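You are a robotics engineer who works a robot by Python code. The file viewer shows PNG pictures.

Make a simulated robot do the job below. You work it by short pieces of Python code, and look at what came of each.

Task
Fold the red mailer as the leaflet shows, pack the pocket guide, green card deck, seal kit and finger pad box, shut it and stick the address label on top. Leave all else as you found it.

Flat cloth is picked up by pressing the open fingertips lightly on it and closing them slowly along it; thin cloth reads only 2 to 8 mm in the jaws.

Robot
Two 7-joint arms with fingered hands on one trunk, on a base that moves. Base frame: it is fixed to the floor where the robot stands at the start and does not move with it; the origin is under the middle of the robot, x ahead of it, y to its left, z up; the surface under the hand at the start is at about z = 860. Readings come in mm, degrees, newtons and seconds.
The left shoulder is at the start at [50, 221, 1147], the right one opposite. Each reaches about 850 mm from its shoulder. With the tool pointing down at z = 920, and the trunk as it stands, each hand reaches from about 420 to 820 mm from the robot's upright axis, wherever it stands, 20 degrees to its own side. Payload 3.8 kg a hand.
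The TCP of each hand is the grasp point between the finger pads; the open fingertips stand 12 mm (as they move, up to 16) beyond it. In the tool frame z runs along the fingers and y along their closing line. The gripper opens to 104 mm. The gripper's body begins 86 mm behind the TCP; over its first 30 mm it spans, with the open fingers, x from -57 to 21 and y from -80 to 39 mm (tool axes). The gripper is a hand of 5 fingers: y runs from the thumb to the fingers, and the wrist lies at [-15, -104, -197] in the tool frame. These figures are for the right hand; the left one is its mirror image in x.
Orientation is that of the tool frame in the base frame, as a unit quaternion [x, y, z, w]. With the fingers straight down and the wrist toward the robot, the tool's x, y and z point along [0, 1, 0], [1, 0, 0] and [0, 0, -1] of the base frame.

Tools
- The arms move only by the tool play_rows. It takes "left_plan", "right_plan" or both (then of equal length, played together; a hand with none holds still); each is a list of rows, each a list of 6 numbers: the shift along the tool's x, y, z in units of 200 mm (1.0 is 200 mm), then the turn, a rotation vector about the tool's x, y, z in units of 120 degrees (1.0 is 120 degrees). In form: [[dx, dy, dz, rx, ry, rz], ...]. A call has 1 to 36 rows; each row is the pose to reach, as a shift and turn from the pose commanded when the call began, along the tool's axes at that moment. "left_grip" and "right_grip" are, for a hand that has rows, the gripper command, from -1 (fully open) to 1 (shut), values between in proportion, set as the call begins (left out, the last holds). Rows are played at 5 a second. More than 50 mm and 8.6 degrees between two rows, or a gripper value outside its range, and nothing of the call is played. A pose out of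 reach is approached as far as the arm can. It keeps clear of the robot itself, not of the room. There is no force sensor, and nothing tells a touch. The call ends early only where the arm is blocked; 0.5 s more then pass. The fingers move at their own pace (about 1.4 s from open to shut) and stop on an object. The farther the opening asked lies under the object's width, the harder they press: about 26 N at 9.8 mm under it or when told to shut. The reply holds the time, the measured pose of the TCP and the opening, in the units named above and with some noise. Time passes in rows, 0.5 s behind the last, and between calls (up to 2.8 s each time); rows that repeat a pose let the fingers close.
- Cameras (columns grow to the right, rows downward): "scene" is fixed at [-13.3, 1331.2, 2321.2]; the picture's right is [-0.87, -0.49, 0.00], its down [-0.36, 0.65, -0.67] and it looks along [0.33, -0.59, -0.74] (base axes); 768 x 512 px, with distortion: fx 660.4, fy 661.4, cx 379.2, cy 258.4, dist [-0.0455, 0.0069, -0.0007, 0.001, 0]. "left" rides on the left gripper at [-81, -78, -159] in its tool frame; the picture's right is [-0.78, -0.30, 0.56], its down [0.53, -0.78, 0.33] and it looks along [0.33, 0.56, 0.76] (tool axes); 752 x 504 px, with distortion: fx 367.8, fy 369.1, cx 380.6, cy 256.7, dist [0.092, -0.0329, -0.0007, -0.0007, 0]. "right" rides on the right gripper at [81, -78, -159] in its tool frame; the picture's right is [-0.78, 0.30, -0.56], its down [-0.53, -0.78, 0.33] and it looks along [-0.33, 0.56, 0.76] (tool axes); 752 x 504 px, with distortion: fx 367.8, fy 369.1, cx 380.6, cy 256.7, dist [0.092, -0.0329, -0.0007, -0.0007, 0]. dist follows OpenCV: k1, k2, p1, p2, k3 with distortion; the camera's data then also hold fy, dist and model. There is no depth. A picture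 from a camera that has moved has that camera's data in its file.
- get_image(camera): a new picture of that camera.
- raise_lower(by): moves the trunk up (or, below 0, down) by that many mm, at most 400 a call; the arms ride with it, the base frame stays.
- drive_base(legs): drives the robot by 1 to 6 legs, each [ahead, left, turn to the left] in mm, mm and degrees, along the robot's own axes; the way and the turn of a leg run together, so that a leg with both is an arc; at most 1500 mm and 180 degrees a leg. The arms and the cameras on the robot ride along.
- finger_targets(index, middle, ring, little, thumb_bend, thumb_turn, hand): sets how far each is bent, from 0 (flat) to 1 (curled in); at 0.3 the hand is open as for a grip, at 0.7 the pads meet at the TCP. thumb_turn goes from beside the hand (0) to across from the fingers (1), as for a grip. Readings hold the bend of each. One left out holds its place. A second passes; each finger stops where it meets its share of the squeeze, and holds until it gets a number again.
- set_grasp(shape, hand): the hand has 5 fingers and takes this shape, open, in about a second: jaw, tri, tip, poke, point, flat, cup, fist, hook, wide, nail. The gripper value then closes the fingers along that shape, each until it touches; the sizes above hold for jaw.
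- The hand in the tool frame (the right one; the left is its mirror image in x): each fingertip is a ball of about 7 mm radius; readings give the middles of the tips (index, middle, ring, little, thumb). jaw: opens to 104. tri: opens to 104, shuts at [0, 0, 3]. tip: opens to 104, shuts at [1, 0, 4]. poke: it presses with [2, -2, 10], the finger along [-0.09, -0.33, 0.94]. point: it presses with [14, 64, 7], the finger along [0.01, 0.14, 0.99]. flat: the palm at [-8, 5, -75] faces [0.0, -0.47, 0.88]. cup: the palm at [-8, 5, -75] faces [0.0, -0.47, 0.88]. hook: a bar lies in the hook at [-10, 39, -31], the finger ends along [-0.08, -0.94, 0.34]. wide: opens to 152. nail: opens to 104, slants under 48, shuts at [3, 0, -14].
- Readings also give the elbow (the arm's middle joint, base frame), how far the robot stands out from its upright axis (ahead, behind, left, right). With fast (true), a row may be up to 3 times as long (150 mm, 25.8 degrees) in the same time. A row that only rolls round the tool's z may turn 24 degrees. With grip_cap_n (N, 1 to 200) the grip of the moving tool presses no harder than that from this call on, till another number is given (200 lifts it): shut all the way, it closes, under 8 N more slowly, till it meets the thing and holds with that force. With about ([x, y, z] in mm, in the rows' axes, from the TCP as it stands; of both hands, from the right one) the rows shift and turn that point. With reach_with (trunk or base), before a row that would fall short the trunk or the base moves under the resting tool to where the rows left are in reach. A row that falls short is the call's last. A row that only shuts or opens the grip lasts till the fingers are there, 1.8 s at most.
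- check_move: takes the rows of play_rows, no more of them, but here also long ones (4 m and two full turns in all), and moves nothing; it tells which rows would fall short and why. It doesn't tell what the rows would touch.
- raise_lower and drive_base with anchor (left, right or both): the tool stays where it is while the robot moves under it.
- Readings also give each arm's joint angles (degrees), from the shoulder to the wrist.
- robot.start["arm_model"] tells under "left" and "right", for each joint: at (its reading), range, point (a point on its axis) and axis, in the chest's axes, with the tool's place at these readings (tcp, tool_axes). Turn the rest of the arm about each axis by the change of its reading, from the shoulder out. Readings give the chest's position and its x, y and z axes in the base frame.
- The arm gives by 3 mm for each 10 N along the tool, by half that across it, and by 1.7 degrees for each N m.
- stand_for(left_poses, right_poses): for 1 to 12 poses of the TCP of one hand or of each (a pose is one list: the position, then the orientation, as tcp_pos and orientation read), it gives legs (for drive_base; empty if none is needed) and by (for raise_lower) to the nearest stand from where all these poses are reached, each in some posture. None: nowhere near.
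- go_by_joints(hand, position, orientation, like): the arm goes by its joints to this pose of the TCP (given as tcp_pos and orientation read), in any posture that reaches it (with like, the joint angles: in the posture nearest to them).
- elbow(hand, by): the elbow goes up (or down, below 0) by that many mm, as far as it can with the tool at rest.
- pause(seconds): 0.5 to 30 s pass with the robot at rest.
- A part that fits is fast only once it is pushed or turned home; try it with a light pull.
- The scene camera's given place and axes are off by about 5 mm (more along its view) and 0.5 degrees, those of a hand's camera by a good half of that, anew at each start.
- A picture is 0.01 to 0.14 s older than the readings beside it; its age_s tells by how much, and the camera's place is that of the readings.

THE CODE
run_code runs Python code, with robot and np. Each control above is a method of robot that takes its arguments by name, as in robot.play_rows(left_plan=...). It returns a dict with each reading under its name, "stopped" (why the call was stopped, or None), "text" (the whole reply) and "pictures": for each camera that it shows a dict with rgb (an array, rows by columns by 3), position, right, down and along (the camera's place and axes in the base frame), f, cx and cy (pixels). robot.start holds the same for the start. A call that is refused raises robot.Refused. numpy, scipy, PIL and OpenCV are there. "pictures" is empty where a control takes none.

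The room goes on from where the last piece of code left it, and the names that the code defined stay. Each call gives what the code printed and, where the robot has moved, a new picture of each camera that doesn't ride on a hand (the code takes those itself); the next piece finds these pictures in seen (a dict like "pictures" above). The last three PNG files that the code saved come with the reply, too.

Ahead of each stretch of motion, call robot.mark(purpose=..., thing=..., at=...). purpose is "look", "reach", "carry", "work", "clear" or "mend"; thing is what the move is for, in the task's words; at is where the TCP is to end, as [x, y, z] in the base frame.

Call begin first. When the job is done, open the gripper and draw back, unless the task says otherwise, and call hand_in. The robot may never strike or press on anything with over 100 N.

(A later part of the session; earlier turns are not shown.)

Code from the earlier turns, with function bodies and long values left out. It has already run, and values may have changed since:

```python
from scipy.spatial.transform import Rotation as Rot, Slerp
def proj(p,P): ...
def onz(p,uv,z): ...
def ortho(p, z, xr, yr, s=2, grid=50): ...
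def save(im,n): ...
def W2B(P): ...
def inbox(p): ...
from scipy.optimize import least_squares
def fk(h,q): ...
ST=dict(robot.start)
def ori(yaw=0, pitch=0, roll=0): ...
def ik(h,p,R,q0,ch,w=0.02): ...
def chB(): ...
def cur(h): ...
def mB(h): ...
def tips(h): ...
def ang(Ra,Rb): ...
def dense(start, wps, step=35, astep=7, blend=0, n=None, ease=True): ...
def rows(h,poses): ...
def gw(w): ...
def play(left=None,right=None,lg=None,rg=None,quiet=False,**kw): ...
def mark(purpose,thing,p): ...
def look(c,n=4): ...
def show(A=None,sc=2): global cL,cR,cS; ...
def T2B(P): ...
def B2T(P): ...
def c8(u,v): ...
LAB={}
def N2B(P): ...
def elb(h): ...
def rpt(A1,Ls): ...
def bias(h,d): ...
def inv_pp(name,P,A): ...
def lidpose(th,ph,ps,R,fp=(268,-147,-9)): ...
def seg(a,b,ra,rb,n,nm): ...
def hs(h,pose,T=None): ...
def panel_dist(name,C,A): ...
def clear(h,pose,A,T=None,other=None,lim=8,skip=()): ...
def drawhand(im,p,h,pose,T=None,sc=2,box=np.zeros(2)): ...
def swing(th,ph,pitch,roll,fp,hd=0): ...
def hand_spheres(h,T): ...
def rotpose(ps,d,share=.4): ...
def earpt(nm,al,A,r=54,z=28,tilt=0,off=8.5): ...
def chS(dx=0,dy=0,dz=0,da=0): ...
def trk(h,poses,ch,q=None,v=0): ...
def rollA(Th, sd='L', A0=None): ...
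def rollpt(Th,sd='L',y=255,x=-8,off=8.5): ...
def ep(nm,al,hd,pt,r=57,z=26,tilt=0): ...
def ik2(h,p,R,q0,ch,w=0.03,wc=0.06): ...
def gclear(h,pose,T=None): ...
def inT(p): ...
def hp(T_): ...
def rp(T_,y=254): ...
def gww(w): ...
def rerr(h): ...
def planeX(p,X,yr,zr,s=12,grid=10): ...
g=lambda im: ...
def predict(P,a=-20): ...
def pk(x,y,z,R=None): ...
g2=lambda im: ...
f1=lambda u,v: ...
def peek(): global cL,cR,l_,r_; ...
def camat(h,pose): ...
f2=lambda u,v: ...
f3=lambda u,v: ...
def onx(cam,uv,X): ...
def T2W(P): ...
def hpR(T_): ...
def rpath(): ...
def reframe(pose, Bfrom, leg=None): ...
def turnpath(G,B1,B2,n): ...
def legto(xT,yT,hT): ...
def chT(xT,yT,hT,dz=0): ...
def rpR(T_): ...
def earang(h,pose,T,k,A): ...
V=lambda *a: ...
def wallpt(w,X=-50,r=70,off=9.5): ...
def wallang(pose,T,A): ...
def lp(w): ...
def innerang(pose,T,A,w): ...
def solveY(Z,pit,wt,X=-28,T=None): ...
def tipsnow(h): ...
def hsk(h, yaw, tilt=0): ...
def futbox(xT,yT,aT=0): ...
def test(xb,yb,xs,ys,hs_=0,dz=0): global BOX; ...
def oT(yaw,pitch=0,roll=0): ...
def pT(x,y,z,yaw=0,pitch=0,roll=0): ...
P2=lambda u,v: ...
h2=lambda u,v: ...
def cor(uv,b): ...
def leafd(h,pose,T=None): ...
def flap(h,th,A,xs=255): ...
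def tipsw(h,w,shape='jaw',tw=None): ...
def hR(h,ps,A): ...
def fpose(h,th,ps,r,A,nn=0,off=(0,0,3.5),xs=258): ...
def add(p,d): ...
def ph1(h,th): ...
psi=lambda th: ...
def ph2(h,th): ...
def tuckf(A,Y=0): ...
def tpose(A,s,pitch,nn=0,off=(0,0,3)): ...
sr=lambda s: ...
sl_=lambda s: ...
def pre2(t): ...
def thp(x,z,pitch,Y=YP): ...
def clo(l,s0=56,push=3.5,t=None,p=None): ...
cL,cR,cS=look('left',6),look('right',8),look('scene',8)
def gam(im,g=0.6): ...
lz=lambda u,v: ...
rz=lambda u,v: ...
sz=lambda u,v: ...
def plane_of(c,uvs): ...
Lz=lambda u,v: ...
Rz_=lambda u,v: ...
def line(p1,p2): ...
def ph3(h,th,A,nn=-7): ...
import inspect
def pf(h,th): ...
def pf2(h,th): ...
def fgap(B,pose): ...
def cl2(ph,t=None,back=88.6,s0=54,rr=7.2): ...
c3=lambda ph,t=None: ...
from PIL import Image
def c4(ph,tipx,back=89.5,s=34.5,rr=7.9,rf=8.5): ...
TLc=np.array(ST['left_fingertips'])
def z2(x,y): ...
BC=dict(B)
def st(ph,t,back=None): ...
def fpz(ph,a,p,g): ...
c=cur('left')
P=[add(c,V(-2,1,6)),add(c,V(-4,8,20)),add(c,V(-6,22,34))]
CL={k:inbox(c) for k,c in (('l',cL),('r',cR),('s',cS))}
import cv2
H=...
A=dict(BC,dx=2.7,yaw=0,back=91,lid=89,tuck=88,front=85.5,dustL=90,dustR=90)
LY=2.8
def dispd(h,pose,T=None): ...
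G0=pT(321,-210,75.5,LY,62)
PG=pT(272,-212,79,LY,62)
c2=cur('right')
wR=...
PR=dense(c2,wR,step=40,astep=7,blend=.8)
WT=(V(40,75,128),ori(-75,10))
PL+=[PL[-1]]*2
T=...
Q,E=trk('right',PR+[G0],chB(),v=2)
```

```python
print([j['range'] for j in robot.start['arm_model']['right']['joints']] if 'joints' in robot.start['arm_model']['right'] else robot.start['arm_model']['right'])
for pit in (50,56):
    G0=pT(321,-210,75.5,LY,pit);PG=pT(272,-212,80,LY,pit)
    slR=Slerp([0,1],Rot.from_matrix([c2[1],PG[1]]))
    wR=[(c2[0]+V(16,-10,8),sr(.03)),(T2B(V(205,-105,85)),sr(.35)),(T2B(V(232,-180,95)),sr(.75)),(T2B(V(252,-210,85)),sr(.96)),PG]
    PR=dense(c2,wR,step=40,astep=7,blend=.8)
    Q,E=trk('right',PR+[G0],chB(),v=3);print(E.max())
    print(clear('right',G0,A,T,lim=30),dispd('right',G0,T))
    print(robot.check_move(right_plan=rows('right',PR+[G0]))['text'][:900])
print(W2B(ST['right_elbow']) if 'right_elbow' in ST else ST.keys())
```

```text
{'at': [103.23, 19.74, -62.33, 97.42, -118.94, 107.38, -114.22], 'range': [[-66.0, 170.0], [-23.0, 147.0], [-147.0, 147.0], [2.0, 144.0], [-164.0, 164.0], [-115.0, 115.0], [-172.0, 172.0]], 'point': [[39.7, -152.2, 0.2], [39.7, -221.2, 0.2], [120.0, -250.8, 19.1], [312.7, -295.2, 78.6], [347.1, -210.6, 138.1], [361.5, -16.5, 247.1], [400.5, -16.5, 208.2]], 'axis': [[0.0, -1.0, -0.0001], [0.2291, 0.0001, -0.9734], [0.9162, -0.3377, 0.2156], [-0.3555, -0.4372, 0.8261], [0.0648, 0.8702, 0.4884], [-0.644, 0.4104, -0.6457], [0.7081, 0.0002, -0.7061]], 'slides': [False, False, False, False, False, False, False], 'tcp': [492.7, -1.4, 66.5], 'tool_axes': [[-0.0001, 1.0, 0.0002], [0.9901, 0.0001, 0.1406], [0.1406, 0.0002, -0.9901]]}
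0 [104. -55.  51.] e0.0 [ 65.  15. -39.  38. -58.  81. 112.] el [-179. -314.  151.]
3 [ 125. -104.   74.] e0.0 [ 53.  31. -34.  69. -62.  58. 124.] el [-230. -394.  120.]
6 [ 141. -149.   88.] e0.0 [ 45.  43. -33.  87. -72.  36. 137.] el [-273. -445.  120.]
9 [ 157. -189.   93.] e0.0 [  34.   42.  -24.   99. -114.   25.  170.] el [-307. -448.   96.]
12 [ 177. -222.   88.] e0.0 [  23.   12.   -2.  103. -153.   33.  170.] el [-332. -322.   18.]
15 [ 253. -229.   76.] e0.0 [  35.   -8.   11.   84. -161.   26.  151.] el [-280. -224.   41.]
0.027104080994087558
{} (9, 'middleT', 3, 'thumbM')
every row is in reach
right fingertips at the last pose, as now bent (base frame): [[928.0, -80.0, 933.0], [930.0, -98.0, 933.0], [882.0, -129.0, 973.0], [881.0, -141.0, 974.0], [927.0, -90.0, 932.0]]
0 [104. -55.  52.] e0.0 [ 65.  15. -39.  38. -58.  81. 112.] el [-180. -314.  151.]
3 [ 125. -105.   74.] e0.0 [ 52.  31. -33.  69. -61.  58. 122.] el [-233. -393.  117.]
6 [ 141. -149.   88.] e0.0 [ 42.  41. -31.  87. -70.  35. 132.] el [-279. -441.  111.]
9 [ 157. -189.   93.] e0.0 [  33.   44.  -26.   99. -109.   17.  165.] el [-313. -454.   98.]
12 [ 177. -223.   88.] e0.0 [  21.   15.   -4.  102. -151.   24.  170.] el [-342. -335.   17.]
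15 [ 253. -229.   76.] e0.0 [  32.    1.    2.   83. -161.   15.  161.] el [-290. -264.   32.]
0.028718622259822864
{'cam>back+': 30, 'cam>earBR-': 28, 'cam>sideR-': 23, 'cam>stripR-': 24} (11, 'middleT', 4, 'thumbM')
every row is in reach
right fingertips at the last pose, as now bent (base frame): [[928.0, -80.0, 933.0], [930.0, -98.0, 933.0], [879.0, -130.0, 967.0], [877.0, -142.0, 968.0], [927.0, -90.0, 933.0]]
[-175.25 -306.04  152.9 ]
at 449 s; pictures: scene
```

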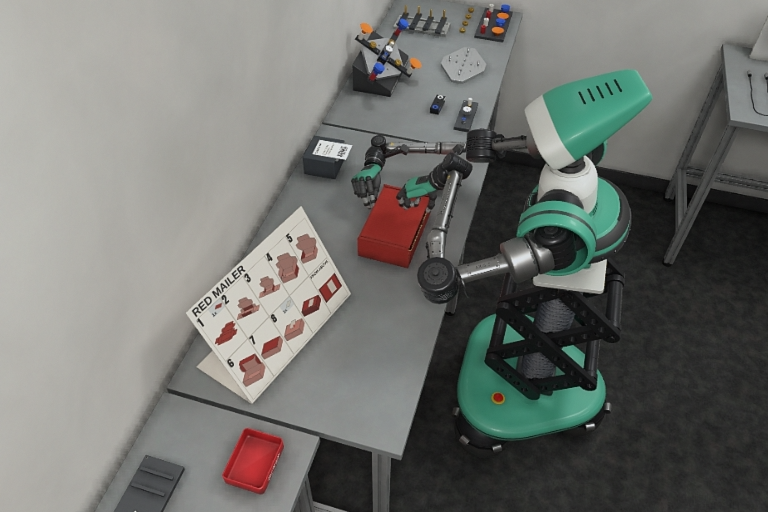

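```python
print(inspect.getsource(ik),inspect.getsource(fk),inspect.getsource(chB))
ch=chB()
for pit in (56,62):
  for nm,P in (('G0',pT(321,-210,75.5,LY,pit)),('PG',pT(272,-212,80,LY,pit)),('lay',(V(-45,-21,110),ori(0,pit-15)))):
    for q0 in ([35,30,-20,90,0,-40,0],[50,45,-40,90,0,-40,20],[20,15,0,100,20,-30,-10]):
        q,e=ik('right',P[0],P[1],np.array(q0,float),ch)
        print(pit,nm,round(e,1),q.round(),(ch[1]@fk('right',q)[2][3]+ch[0]).round(0))
```

```text
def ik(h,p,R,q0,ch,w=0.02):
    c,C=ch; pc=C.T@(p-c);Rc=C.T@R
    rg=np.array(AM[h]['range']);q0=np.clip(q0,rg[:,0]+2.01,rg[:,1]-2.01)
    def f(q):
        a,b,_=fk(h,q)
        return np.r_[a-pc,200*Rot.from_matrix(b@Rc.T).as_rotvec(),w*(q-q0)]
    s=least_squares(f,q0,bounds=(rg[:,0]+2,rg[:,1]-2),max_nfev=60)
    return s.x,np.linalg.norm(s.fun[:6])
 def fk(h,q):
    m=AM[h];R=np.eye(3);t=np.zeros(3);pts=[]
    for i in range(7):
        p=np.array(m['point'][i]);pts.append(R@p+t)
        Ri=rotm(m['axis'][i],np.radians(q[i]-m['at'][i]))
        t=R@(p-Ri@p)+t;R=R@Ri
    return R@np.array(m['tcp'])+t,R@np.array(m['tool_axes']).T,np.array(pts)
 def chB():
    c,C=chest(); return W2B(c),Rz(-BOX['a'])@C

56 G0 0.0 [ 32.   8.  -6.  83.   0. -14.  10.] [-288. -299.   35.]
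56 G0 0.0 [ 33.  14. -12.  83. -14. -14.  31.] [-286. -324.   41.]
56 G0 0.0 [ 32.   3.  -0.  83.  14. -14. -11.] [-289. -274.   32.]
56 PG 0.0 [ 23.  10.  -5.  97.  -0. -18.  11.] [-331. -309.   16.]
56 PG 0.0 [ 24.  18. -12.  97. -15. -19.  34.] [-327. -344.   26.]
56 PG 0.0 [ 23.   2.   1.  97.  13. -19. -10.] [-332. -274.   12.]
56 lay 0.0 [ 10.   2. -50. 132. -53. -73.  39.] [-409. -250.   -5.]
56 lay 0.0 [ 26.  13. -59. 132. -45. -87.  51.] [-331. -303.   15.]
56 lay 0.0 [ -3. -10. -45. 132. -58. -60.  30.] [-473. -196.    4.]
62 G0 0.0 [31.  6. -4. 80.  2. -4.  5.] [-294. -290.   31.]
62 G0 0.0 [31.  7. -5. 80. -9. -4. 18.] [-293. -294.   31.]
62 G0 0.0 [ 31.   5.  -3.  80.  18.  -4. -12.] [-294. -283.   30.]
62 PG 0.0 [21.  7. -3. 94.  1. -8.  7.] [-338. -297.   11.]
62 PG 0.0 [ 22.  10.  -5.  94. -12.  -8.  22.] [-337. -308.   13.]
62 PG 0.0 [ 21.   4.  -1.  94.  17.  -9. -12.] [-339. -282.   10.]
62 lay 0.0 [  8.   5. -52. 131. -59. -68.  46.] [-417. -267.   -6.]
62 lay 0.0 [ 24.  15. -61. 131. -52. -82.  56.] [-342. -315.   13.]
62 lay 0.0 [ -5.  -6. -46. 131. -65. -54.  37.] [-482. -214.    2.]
at 449 s; pictures: none, as the robot has not moved
```

```python
def el(h,q): return ch[1]@fk(h,q)[2][3]+ch[0]
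def fkB(h,q):
    a,b,_=fk(h,q);return ch[1]@a+ch[0],ch[1]@b
pit=56;G0=pT(321,-210,75.5,LY,pit);PG=pT(272,-212,80,LY,pit)
for nm,P in (('PG',PG),('G0',G0)):
    q=np.array([24,18,-12,97,-15,-19,34.])
    for k in range(7):
        q,e=ik('right',P[0],P[1],q+[3,8,-8,0,-8,0,14],ch);print(nm,round(e,1),q.round(),el('right',q).round())
q0=np.array(ST['right_joint angles'])
q1,e=ik('right',PG[0],PG[1],np.array([40,42,-40,97,-45,-35,95.]),ch);print(q1.round(),e)
for s in np.linspace(0,1,9):
    q=q0+(q1-q0)*s;P=fkB('right',q);print(B2T(P[0]).round(),el('right',q).round(),clear('right',P,A,T,lim=10),dispd('right',P,T))
```

```text
PG 0.0 [ 26.  24. -17.  97. -24. -21.  49.] [-322. -371.   37.]
PG 0.0 [ 29.  30. -24.  97. -31. -24.  64.] [-314. -398.   54.]
PG 0.0 [ 33.  37. -32.  97. -36. -28.  78.] [-305. -424.   77.]
PG 0.0 [ 39.  43. -42.  97. -39. -32.  88.] [-293. -445.  103.]
PG 0.0 [ 46.  47. -52.  97. -40. -35.  97.] [-283. -459.  127.]
PG 0.0 [ 53.  50. -62.  97. -40. -39. 103.] [-273. -468.  150.]
PG 0.0 [ 60.  52. -71.  97. -40. -41. 108.] [-264. -473.  169.]
G0 0.0 [ 35.  19. -18.  83. -25. -16.  49.] [-282. -347.   50.]
G0 0.0 [ 37.  25. -25.  83. -33. -18.  64.] [-277. -369.   63.]
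G0 0.0 [ 41.  30. -33.  83. -39. -22.  78.] [-269. -393.   81.]
G0 0.0 [ 46.  36. -43.  83. -42. -26.  90.] [-261. -413.  103.]
G0 0.0 [ 52.  40. -53.  83. -43. -30.  99.] [-251. -428.  126.]
G0 0.0 [ 58.  43. -63.  83. -43. -33. 106.] [-243. -438.  148.]
G0 0.0 [ 64.  45. -73.  83. -42. -36. 112.] [-234. -443.  168.]
[ 40.  44. -44.  97. -39. -33.  90.] 0.003252564805652231
[172. -22.  46.] [-176. -303.  154.] {'indexT>back-': 6, 'thumbB>back-': 8, 'thumbM>back-': 1, 'thumbT>back-': -1} (89, 'wrist', 57, 'wrist')
[213. -27.  44.] [-186. -323.  142.] {} (76, 'palm', 52, 'palm')
[249. -41.  48.] [-198. -342.  131.] {} (61, 'palm', 37, 'palm')
[277. -61.  54.] [-212. -361.  122.] {} (48, 'littleP', 31, 'palm')
[297. -87.  63.] [-226. -380.  115.] {} (31, 'littleP', 20, 'littleT')
[ 306. -116.   71.] [-242. -398.  110.] {} (30, 'middleT', 21, 'littleT')
[ 305. -148.   77.] [-258. -416.  107.] {} (16, 'middleT', 18, 'thumbM')
[ 293. -180.   80.] [-274. -433.  107.] {} (27, 'middleT', 15, 'middleT')
[ 272. -212.   80.] [-291. -449.  109.] {} (46, 'middleT', 20, 'middleT')
at 449 s; pictures: none, as the robot has not moved
```

```python
q1,e=ik('right',PG[0],PG[1],np.array([46,47,-52,97,-40,-35,97.]),ch)
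qs,e=ik('right',c2[0],c2[1],q0,ch)
I=np.eye(3);N=16
pos=dense((c2[0],I),[(c2[0]+V(18,-10,8),I),(T2B(V(212,-100,82)),I),(T2B(V(238,-175,92)),I),(T2B(V(255,-208,84)),I),(PG[0],I)],blend=.8,n=N)
v=np.ones(N);v[0]=.3;v[1]=.7;v[-1]=.3;v[-2]=.7;S=np.cumsum(v)/v.sum()
PR=[];QR=[]
for (p,_),s in zip(pos,S):
    ql=qs+(q1-qs)*s
    f=lambda x:np.r_[fkB('right',np.r_[x,ql[4:]])[0]-p,0.02*(x-ql[:4]),0.05*(el('right',np.r_[x,ql[4:]])[2]-(153+(127-153)*s))]
    x=least_squares(f,ql[:4]).x;q=np.r_[x,ql[4:]];QR.append(q);PR.append(fkB('right',q))
PR[-1]=PG
PL=dense(cur('left'),[(V(-30,45,132),ori(-25,4)),WT],step=40,astep=7,blend=.8,n=N-2);PL+=[PL[-1]]*2
for i,(a,b) in enumerate(zip(PL,PR)):
    T=tipsw('right',min(34,i*12),'tri')
    print(i,B2T(b[0]).round(),QR[i].round(),el('right',QR[i]).round(),round(ang(b[1],(PR[i-1] if i else c2)[1]),1),clear('right',b,A,T,other=hs('left',a,TLc),lim=12),dispd('right',b,T))
print(robot.check_move(right_plan=rows('right',PR),left_plan=rows('left',PL))['text'][:300])
```

```text
0 [174. -25.  48.] [ 66.  16. -42.  40. -57.  80. 111.] [-180. -318.  152.] 4.1 {'indexM>back-': 12, 'indexT>back-': 3, 'thumbB>back-': 10, 'thumbM>back-': 7, 'thumbT>back-': 7, 'thumbB>lid+': 11} (96, 'palm', 65, 'wrist')
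1 [183. -35.  54.] [ 65.  21. -45.  48. -56.  74. 110.] [-186. -341.  151.] 6.5 {} (97, 'palm', 73, 'palm')
2 [190. -47.  59.] [ 63.  27. -47.  58. -55.  66. 109.] [-199. -371.  149.] 7.8 {} (105, 'palm', 79, 'palm')
3 [196. -60.  65.] [ 61.  33. -48.  66. -54.  57. 108.] [-213. -397.  147.] 7.1 {} (113, 'palm', 87, 'palm')
4 [202. -74.  71.] [ 58.  38. -48.  73. -52.  49. 107.] [-229. -419.  145.] 6.9 {} (110, 'littleP', 91, 'littleT')
5 [207. -88.  76.] [ 55.  42. -48.  79. -51.  40. 106.] [-245. -436.  143.] 6.9 {} (107, 'littleP', 88, 'littleM')
6 [ 212. -102.   80.] [ 52.  45. -47.  84. -50.  32. 105.] [-259. -450.  142.] 6.9 {} (107, 'littleP', 84, 'littleP')
7 [ 218. -116.   84.] [ 49.  48. -46.  89. -49.  24. 104.] [-273. -461.  140.] 6.9 {} (105, 'middleT', 82, 'littleP')
8 [ 223. -131.   86.] [ 46.  50. -45.  92. -47.  15. 103.] [-285. -469.  138.] 6.9 {} (95, 'middleT', 74, 'middleT')
9 [ 228. -146.   88.] [ 44.  51. -44.  95. -46.   7. 102.] [-294. -475.  136.] 6.9 {} (88, 'middleT', 63, 'middleT')
10 [ 233. -161.   89.] [ 42.  52. -44.  98. -45.  -2. 101.] [-301. -478.  135.] 6.9 {} (83, 'middleT', 54, 'middleT')
11 [ 239. -175.   89.] [ 41.  52. -45.  99. -44. -10. 100.] [-304. -478.  133.] 6.9 {} (78, 'middleT', 49, 'middleT')
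12 [ 246. -189.   88.] [ 41.  52. -46. 100. -42. -19.  99.] [-304. -477.  131.] 6.8 {} (72, 'middleT', 43, 'middleT')
13 [ 254. -200.   85.] [ 42.  50. -48. 100. -41. -27.  98.] [-298. -471.  129.] 6.8 {} (63, 'middleT', 35, 'middleT')
14 [ 265. -210.   82.] [ 44.  49. -50.  98. -40. -33.  97.] [-290. -465.  128.] 5.2 {} (53, 'middleT', 26, 'middleT')
15 [ 272. -212.   80.] [ 45.  47. -52.  97. -40. -35.  97.] [-283. -459.  127.] 2.2 {} (46, 'middleT', 20, 'middleT')
every row is in reach
left fingertips at the last pose, as now bent (base frame): [[666.0, 138.0, 989.0], [682.0, 146.0, 989.0], [675.0, 197.0, 1041.0], [684.0, 203.0, 1048.0], [646.0, 200.0, 979.0]]
right fingertips at the last pose, as now bent (base frame): [[881.0, -93.0, 938.0], [883.0, -111.0,
at 449 s; pictures: scene
```

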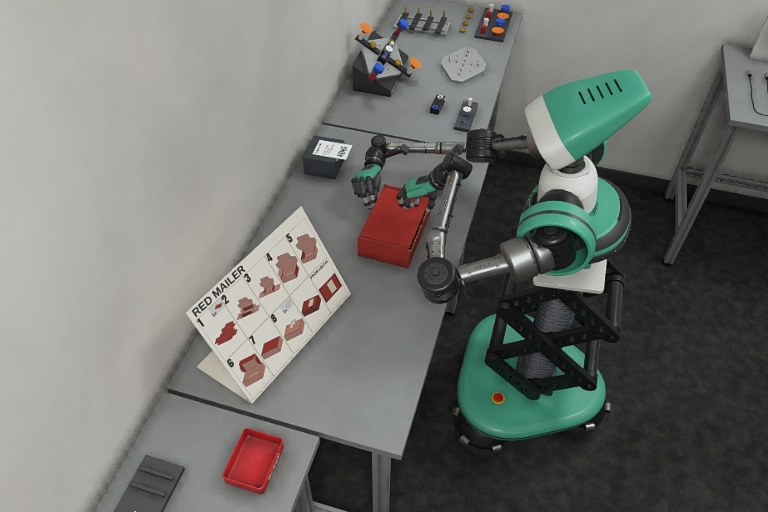

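```python
mark('reach','address label',PG[0])
play(left=PL,right=PR,rg=gw(36),lg=gw(24))
print(W2B(ST['right_elbow']).round(),B2T(mB('right')[0]).round(1))
show(A)
save(np.array(Image.fromarray(cR['rgb']).resize((1504,1008),Image.LANCZOS)),'r')
```

```text
left t 453.1 tcp [ 41.7  75.4 129. ] err [1.7 0.4 1. ] aerr 0.3 w 20.5 q [ 73.  45. -53.  92. 101. -71. -38.]
   tips [[39.1, 54.3, 128.4], [56.0, 59.2, 128.6], [61.0, 97.2, 182.0], [73.2, 102.5, 188.3], [36.5, 93.4, 123.0]]
right t 453.1 tcp [ 207.  -237.    77.9] err [ 3.2 -3.7 -2.1] aerr 0.2 w 35.2 q [  23.   -1.    4.   96. -160.   20.  159.]
   tips [[224.2, -226.4, 96.3], [225.8, -244.4, 96.5], [160.4, -266.6, 102.6], [155.4, -278.9, 105.3], [195.8, -238.3, 55.0]]
[-332. -258.   14.] [ 275.1 -215.8   77.9]
at 453 s; pictures: scene, l.png, s.png, r.png
```

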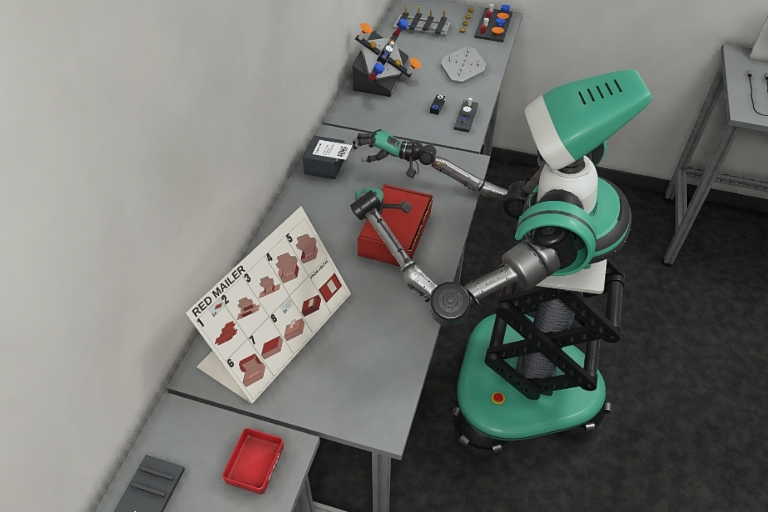

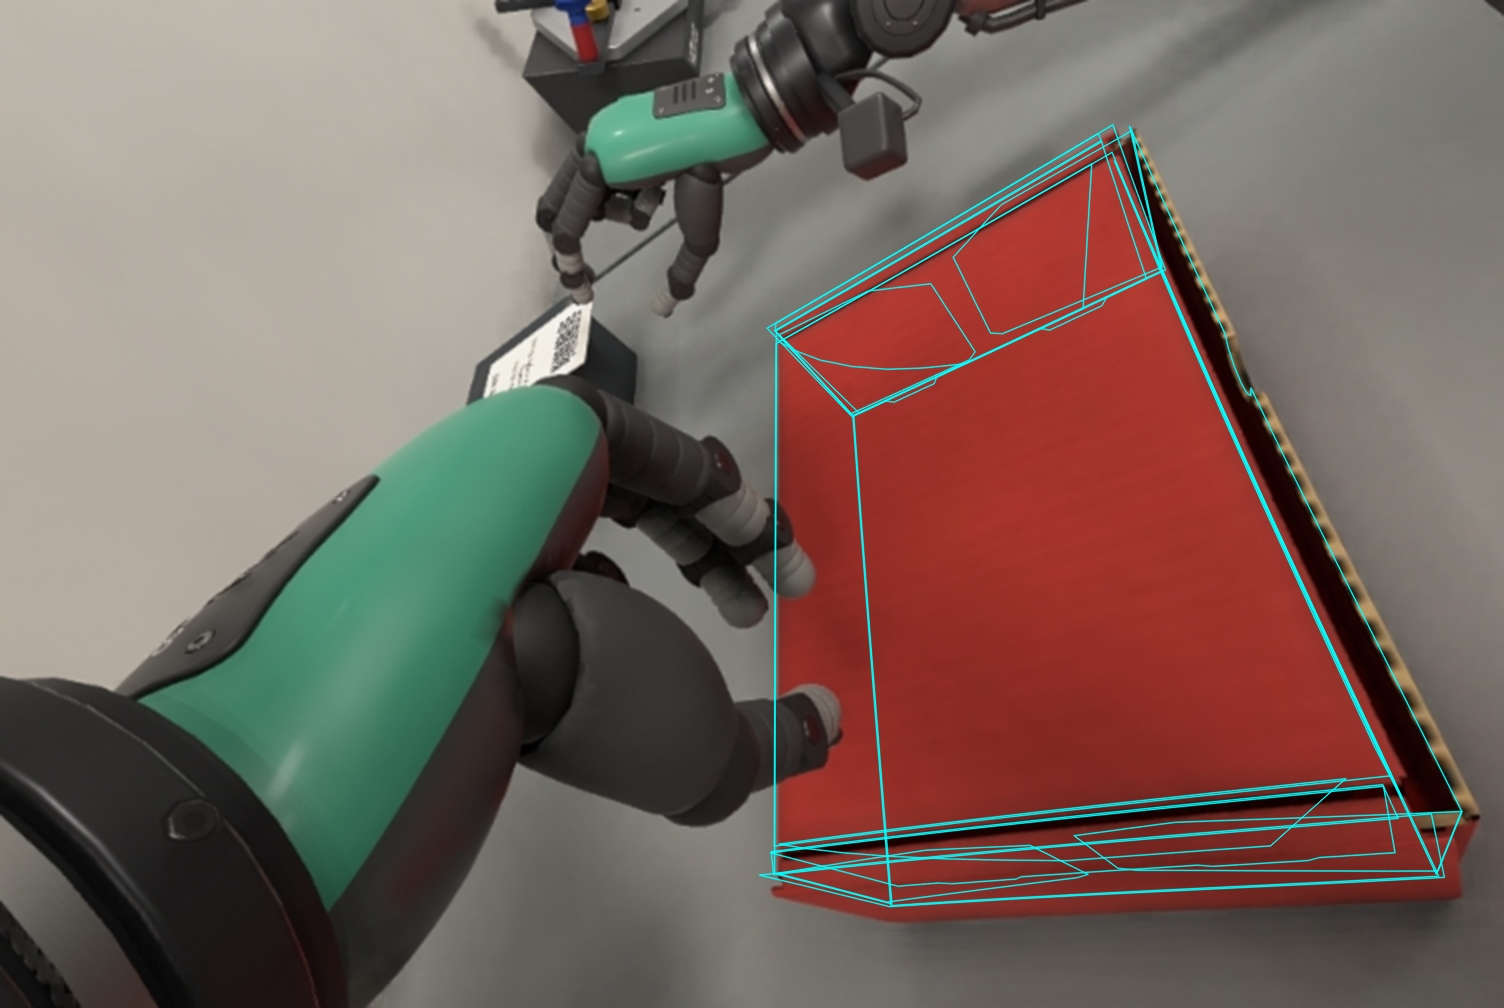

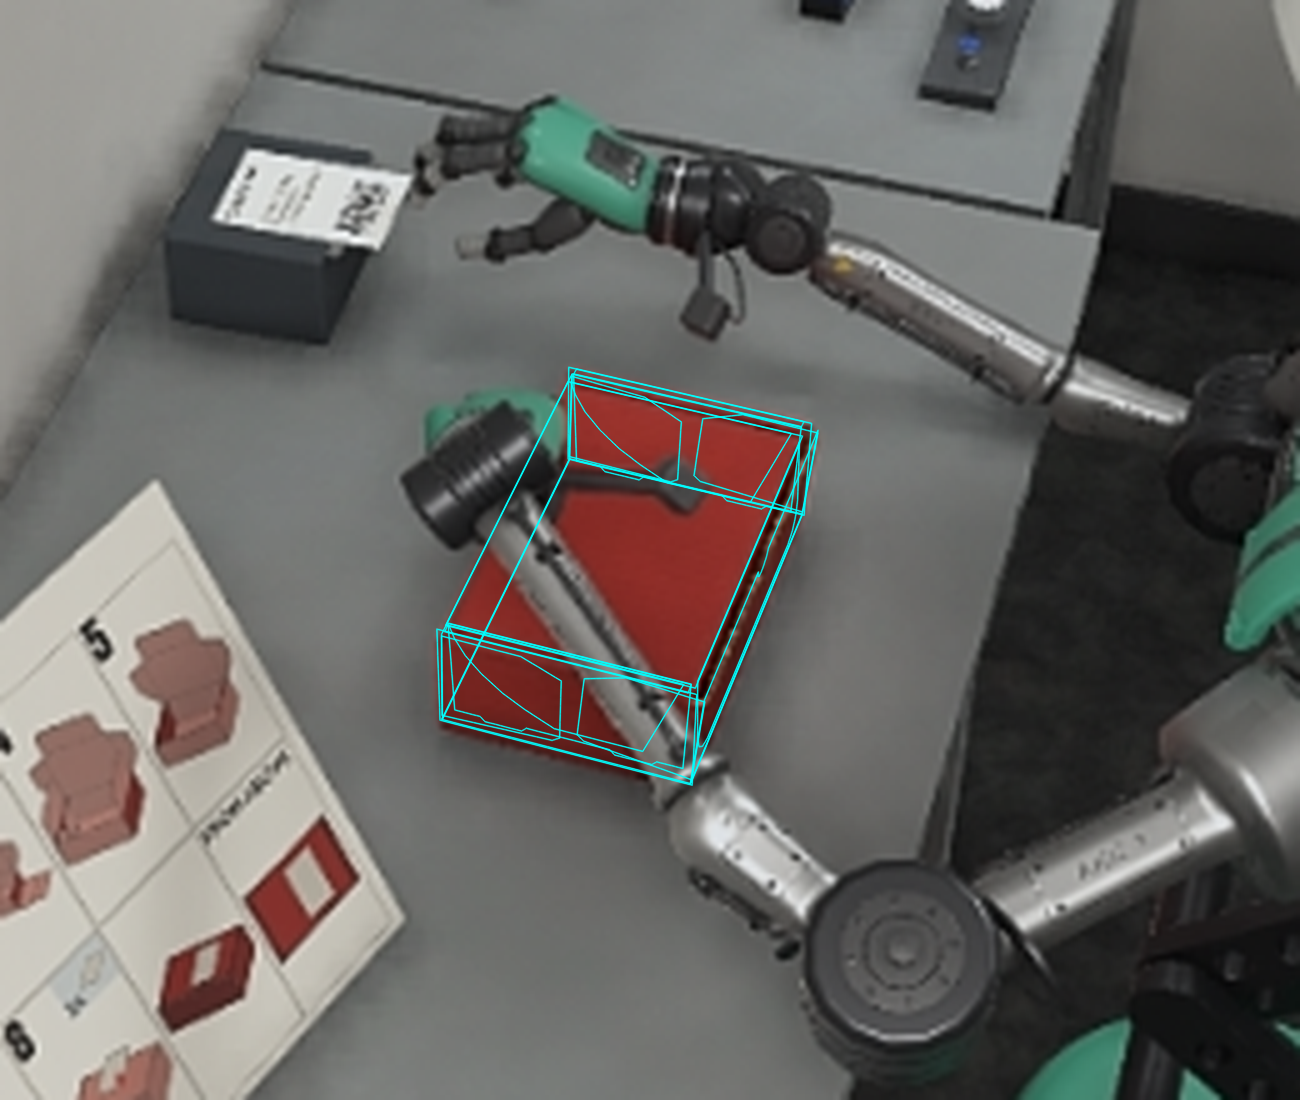

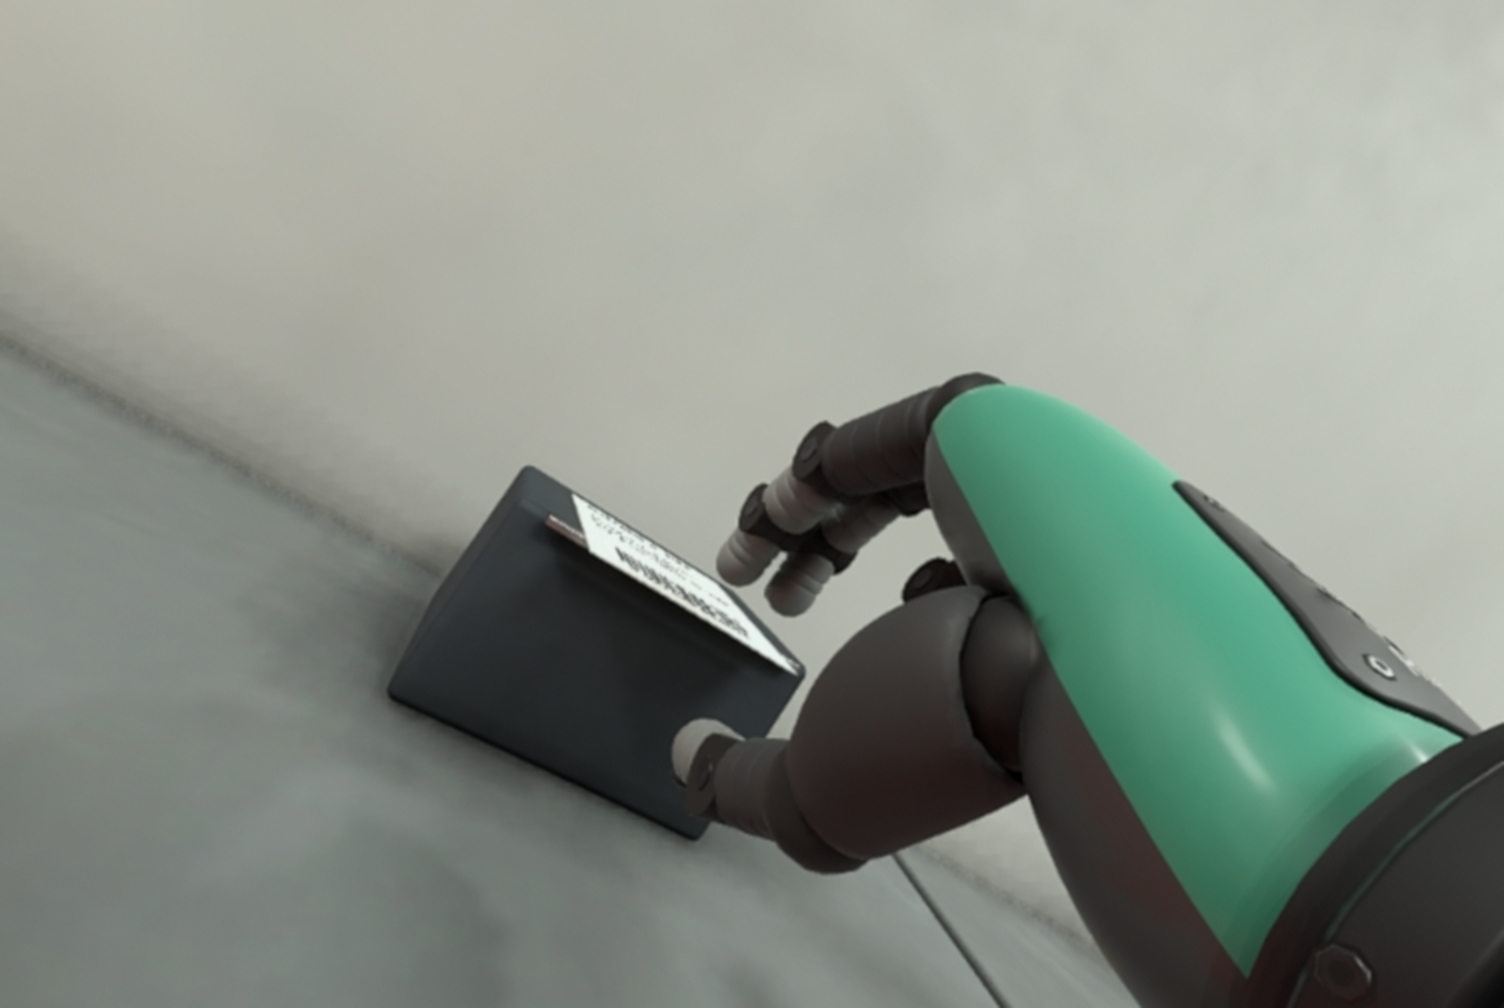

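```python
CT={k:inT(c) for k,c in (('l',cL),('r',cR),('s',cS))}
for nm,uv in (('fl',(589,553)),('fr',(797,676)),('bl',(572,493))):
    print(nm,LAB[nm],2*proj(CT['r'],LAB[nm]),uv)
print('fr l-cam',2*proj(CT['l'],LAB['fr']))
q0=np.array(ST['right_joint angles']);ch=chB();print(q0)
TR=np.array(ST['right_fingertips'])
for pg in (PG,pT(262,-212,84,LY,56)):
  for g in ([23,2,1,97,13,-19,-10],[26,24,-17,97,-24,-21,49],[33,37,-32,97,-36,-28,78],[46,47,-52,97,-40,-35,97]):
    q1,e=ik('right',pg[0],pg[1],np.array(g,float),ch);o=[]
    for s in np.linspace(0,1,9)[1:-1]:
        P=fkB('right',q0+(q1-q0)*s);d=dispd('right',P,TR);o.append((B2T(P[0]).round().astype(int).tolist(),d[0],d[2],min(list(clear('right',P,A,TR,lim=60).values())+[60])))
    print(q1.round(),o)
```

```text
fl [ 304.5  -171.69   73.69] [592.97 549.77] (589, 553)
fr [ 309.1  -249.02   73.4 ] [802.58 676.47] (797, 676)
bl [ 417.3  -167.05   75.81] [576.12 489.37] (572, 493)
fr l-cam [590.16 288.38]
[  23.3   -1.2    4.2   96.  -159.9   19.5  159.2]
[ 23.   2.   1.  97.  13. -19. -10.] [([273, -202, 107], 64, 33, 30), ([271, -203, 132], 71, 43, 32), ([270, -216, 148], 78, 54, 36), ([271, -232, 151], 79, 56, 40), ([272, -245, 141], 73, 47, 42), ([274, -247, 121], 66, 35, 40), ([275, -236, 99], 56, 31, 35)]
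[ 26.  24. -17.  97. -24. -21.  49.] [([274, -198, 109], 65, 32, 31), ([272, -189, 134], 71, 43, 33), ([271, -189, 152], 80, 56, 36), ([270, -194, 159], 84, 62, 38), ([272, -202, 156], 81, 59, 39), ([274, -209, 141], 72, 47, 38), ([275, -213, 115], 64, 33, 34)]
[ 33.  37. -32.  97. -36. -28.  78.] [([276, -190, 120], 64, 34, 32), ([274, -173, 151], 78, 54, 36), ([271, -165, 171], 92, 72, 39), ([270, -163, 179], 98, 79, 41), ([271, -168, 174], 94, 75, 41), ([274, -179, 156], 80, 58, 38), ([276, -193, 124], 66, 36, 32)]
[ 46.  48. -52.  97. -40. -35.  97.] [([279, -174, 138], 68, 43, 35), ([275, -143, 180], 96, 81, 45), ([268, -122, 204], 120, 111, 53), ([265, -113, 210], 129, 121, 55), ([266, -117, 200], 120, 111, 52), ([271, -134, 173], 95, 81, 42), ([275, -165, 132], 70, 42, 30)]
[ 21.   2.   1. 100.  13. -20. -10.] [([272, -202, 109], 66, 34, 31), ([269, -205, 135], 74, 46, 34), ([266, -218, 152], 83, 59, 38), ([265, -235, 155], 86, 62, 42), ([266, -248, 145], 81, 54, 45), ([267, -250, 125], 74, 43, 43), ([266, -238, 102], 65, 40, 38)]
[ 24.  25. -17. 100. -23. -22.  49.] [([273, -199, 111], 66, 34, 32), ([270, -192, 137], 75, 47, 35), ([267, -192, 156], 86, 62, 38), ([265, -197, 165], 92, 69, 41), ([265, -205, 162], 90, 67, 43), ([267, -212, 146], 81, 55, 42), ([267, -215, 120], 74, 42, 38)]
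[ 32.  39. -32. 100. -35. -29.  77.] [([275, -191, 122], 66, 36, 34), ([272, -176, 155], 82, 59, 38), ([267, -167, 176], 98, 78, 43), ([265, -166, 186], 106, 87, 45), ([265, -171, 181], 103, 83, 45), ([266, -181, 162], 90, 67, 42), ([267, -195, 129], 76, 46, 36)]
[ 45.  49. -52. 100. -39. -37.  96.] [([278, -176, 140], 70, 45, 37), ([272, -144, 184], 101, 86, 48), ([264, -124, 210], 126, 117, 56), ([259, -115, 217], 137, 128, 59), ([259, -118, 207], 129, 119, 56), ([263, -135, 180], 105, 90, 47), ([266, -166, 138], 80, 52, 35)]
at 453 s; pictures: none, as the robot has not moved
```

```python
BR=V(-2.5,3.5,2)
G0=pT(320,-209.6,75.9,LY,56)
c=cur('right');P=[add((c[0]*.6+G0[0]*.4,G0[1]),BR*.4),add((c[0]*.15+G0[0]*.85,G0[1]),BR),add(G0,BR)]
mark('reach','address label',G0[0])
play(right=P)
print(B2T(mB('right')[0]).round(1),B2T(tips('right')).round(1).tolist(),W2B(ST['right_elbow']).round())
cR=look('right');cL=look('left')
Image.fromarray(cR['rgb']).crop((200,180,520,440)).resize((1280,1040),Image.LANCZOS).save('r.png')
Image.fromarray(cL['rgb']).crop((200,40,440,230)).resize((1200,950),Image.LANCZOS).save('l.png')
```

```text
right t 454.9 tcp [ 251.1 -228.1   76.5] err [ 1.9 -2.5 -1.4] aerr 0.1 w 35.2 q [  32.   -2.    4.   84. -158.   16.  156.]
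   tips [[268.2, -217.5, 94.9], [269.9, -235.5, 95.2], [204.4, -257.7, 101.2], [199.4, -270.0, 103.9], [239.9, -229.4, 53.6]]
[ 319.4 -208.6   76.5] [[336.9, -198.6, 94.9], [337.9, -216.7, 95.2], [271.7, -236.5, 101.2], [266.2, -248.6, 103.9], [308.2, -209.5, 53.6]] [-291. -255.   33.]
at 455 s; pictures: scene, r.png, l.png
```

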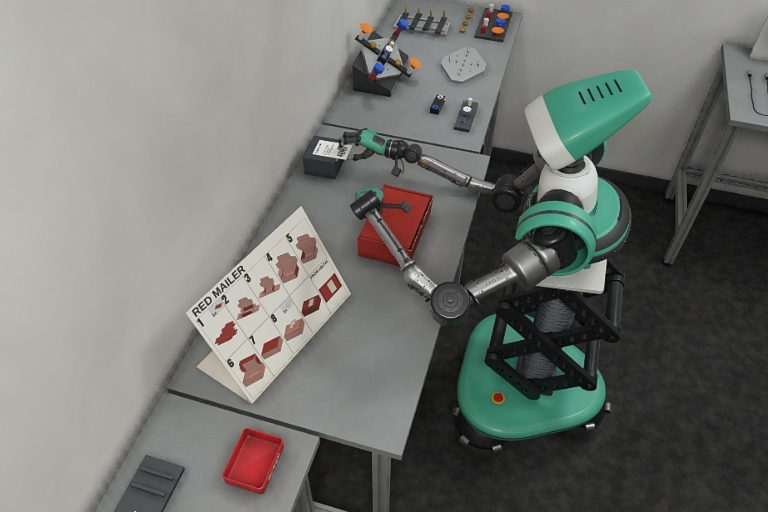

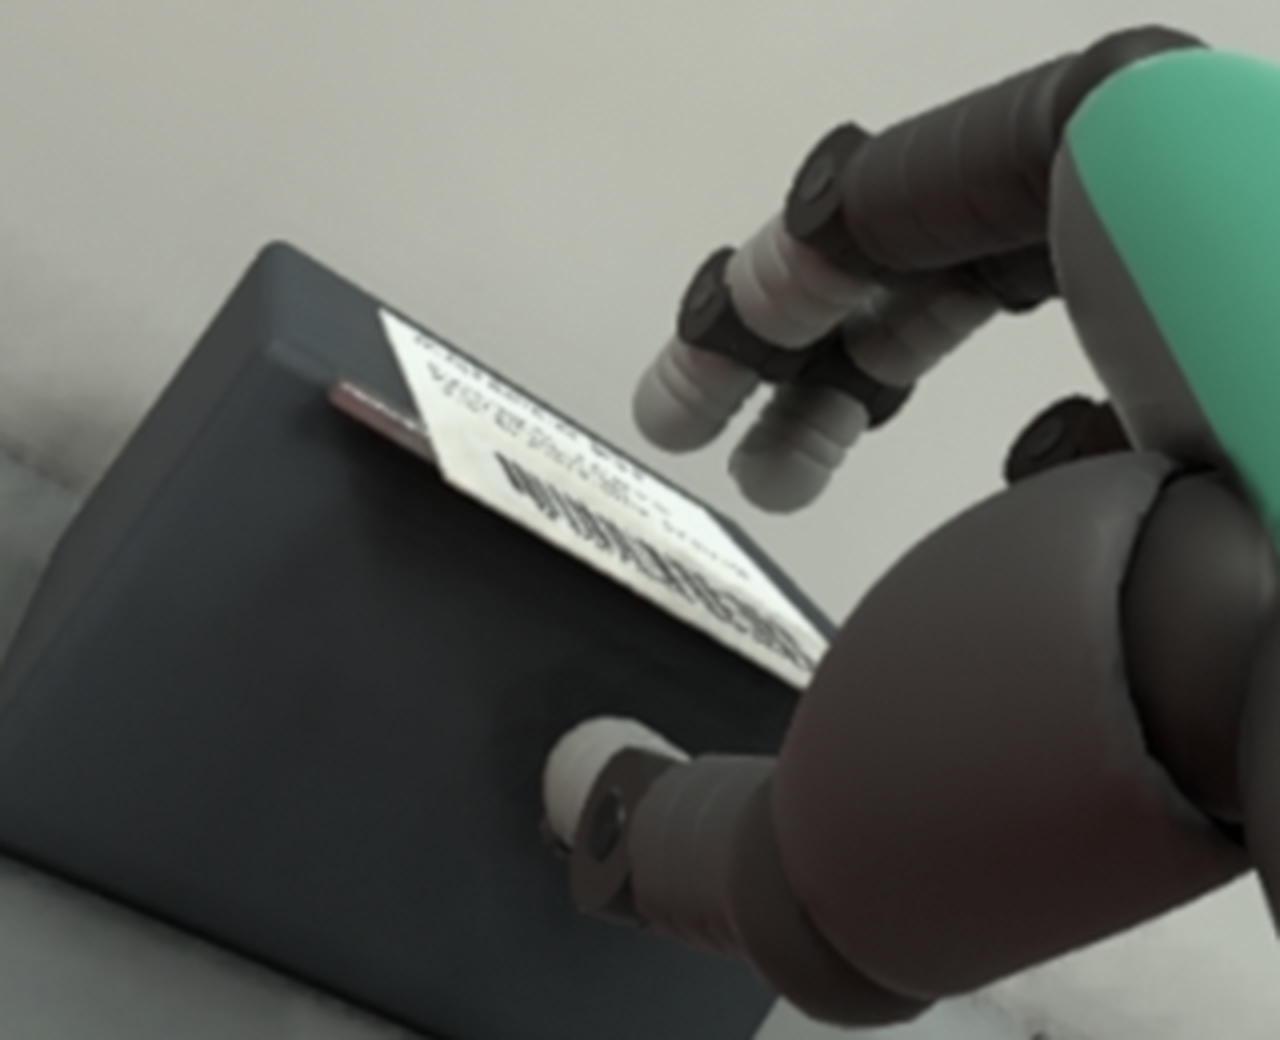

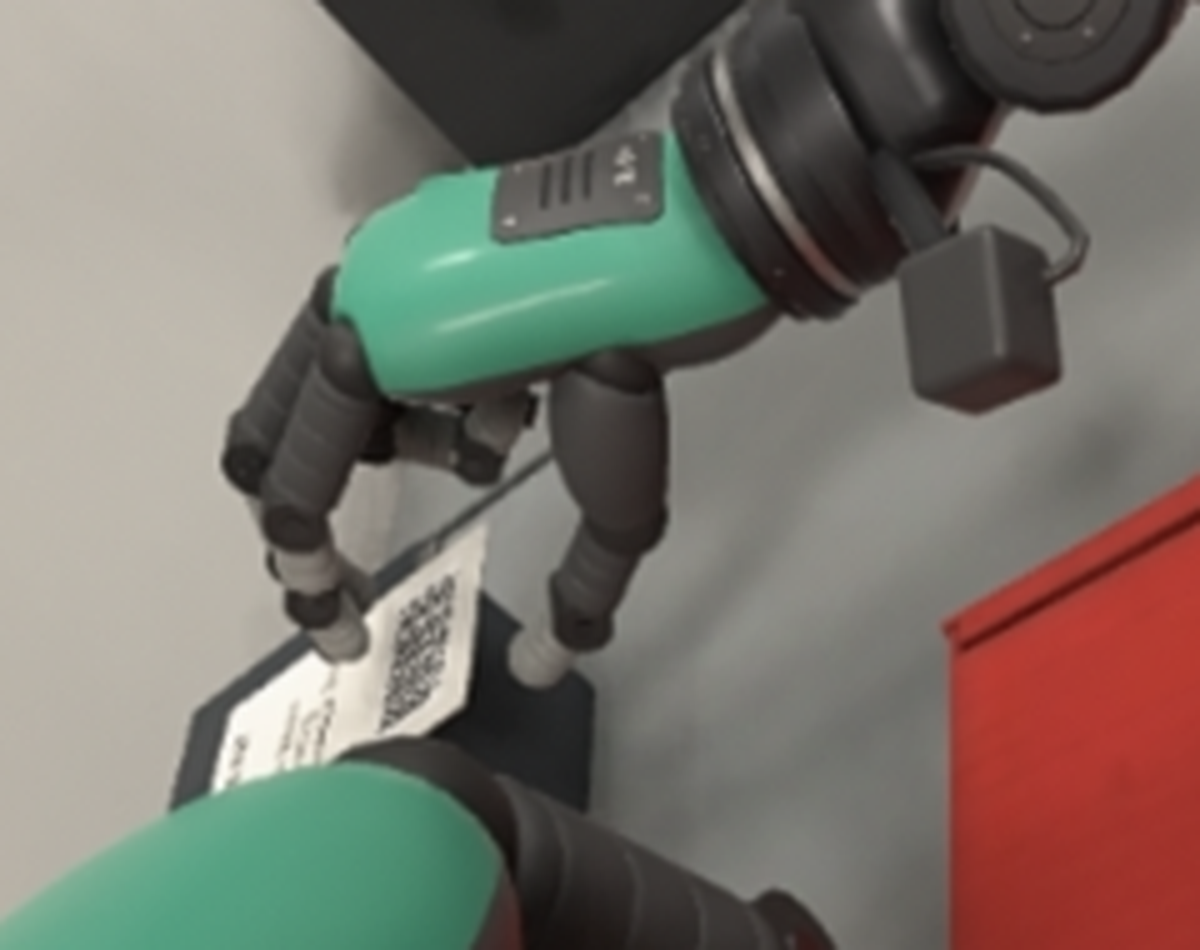

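```python
play(right=[cur('right')],rg=1)
print(np.round(ST['right_fingertips'],1).tolist(),B2T(tips('right')).round(1).tolist())
def vw(rb=(200,180,520,440),lb=(200,40,440,230)):
    global cR,cL,cS
    cR=look('right');cL=look('left');cS=look('scene',6)
    Image.fromarray(cR['rgb']).crop(rb).resize(((rb[2]-rb[0])*4,(rb[3]-rb[1])*4),Image.LANCZOS).save('r.png')
    k=1200/(lb[2]-lb[0]);Image.fromarray(cL['rgb']).crop(lb).resize((1200,int((lb[3]-lb[1])*k)),Image.LANCZOS).save('l.png')
    Image.fromarray(cS['rgb']).crop((290,110,470,280)).resize((1080,1020),Image.LANCZOS).save('s.png')
vw()
```

```text
right t 456.8 tcp [ 251.8 -230.7   78.5] err [ 2.6 -5.2  0.6] aerr 0.1 w 2.5 q [  32.   -2.    4.   84. -158.   16.  156.]
   tips [[257.1, -222.5, 82.2], [260.9, -238.4, 83.4], [203.3, -260.2, 103.8], [199.9, -272.5, 105.8], [248.8, -230.9, 69.0]]
[[7.8, 6.4, 2.9], [-8.4, 8.8, 4.3], [-25.3, -7.4, -56.3], [-37.3, -8.2, -61.0], [0.1, -9.6, 2.8]] [[325.6, -203.2, 82.2], [328.9, -219.3, 83.4], [270.4, -238.9, 103.8], [266.6, -251.1, 105.8], [317.0, -211.3, 69.0]]
at 457 s; pictures: scene, r.png, l.png, s.png
```

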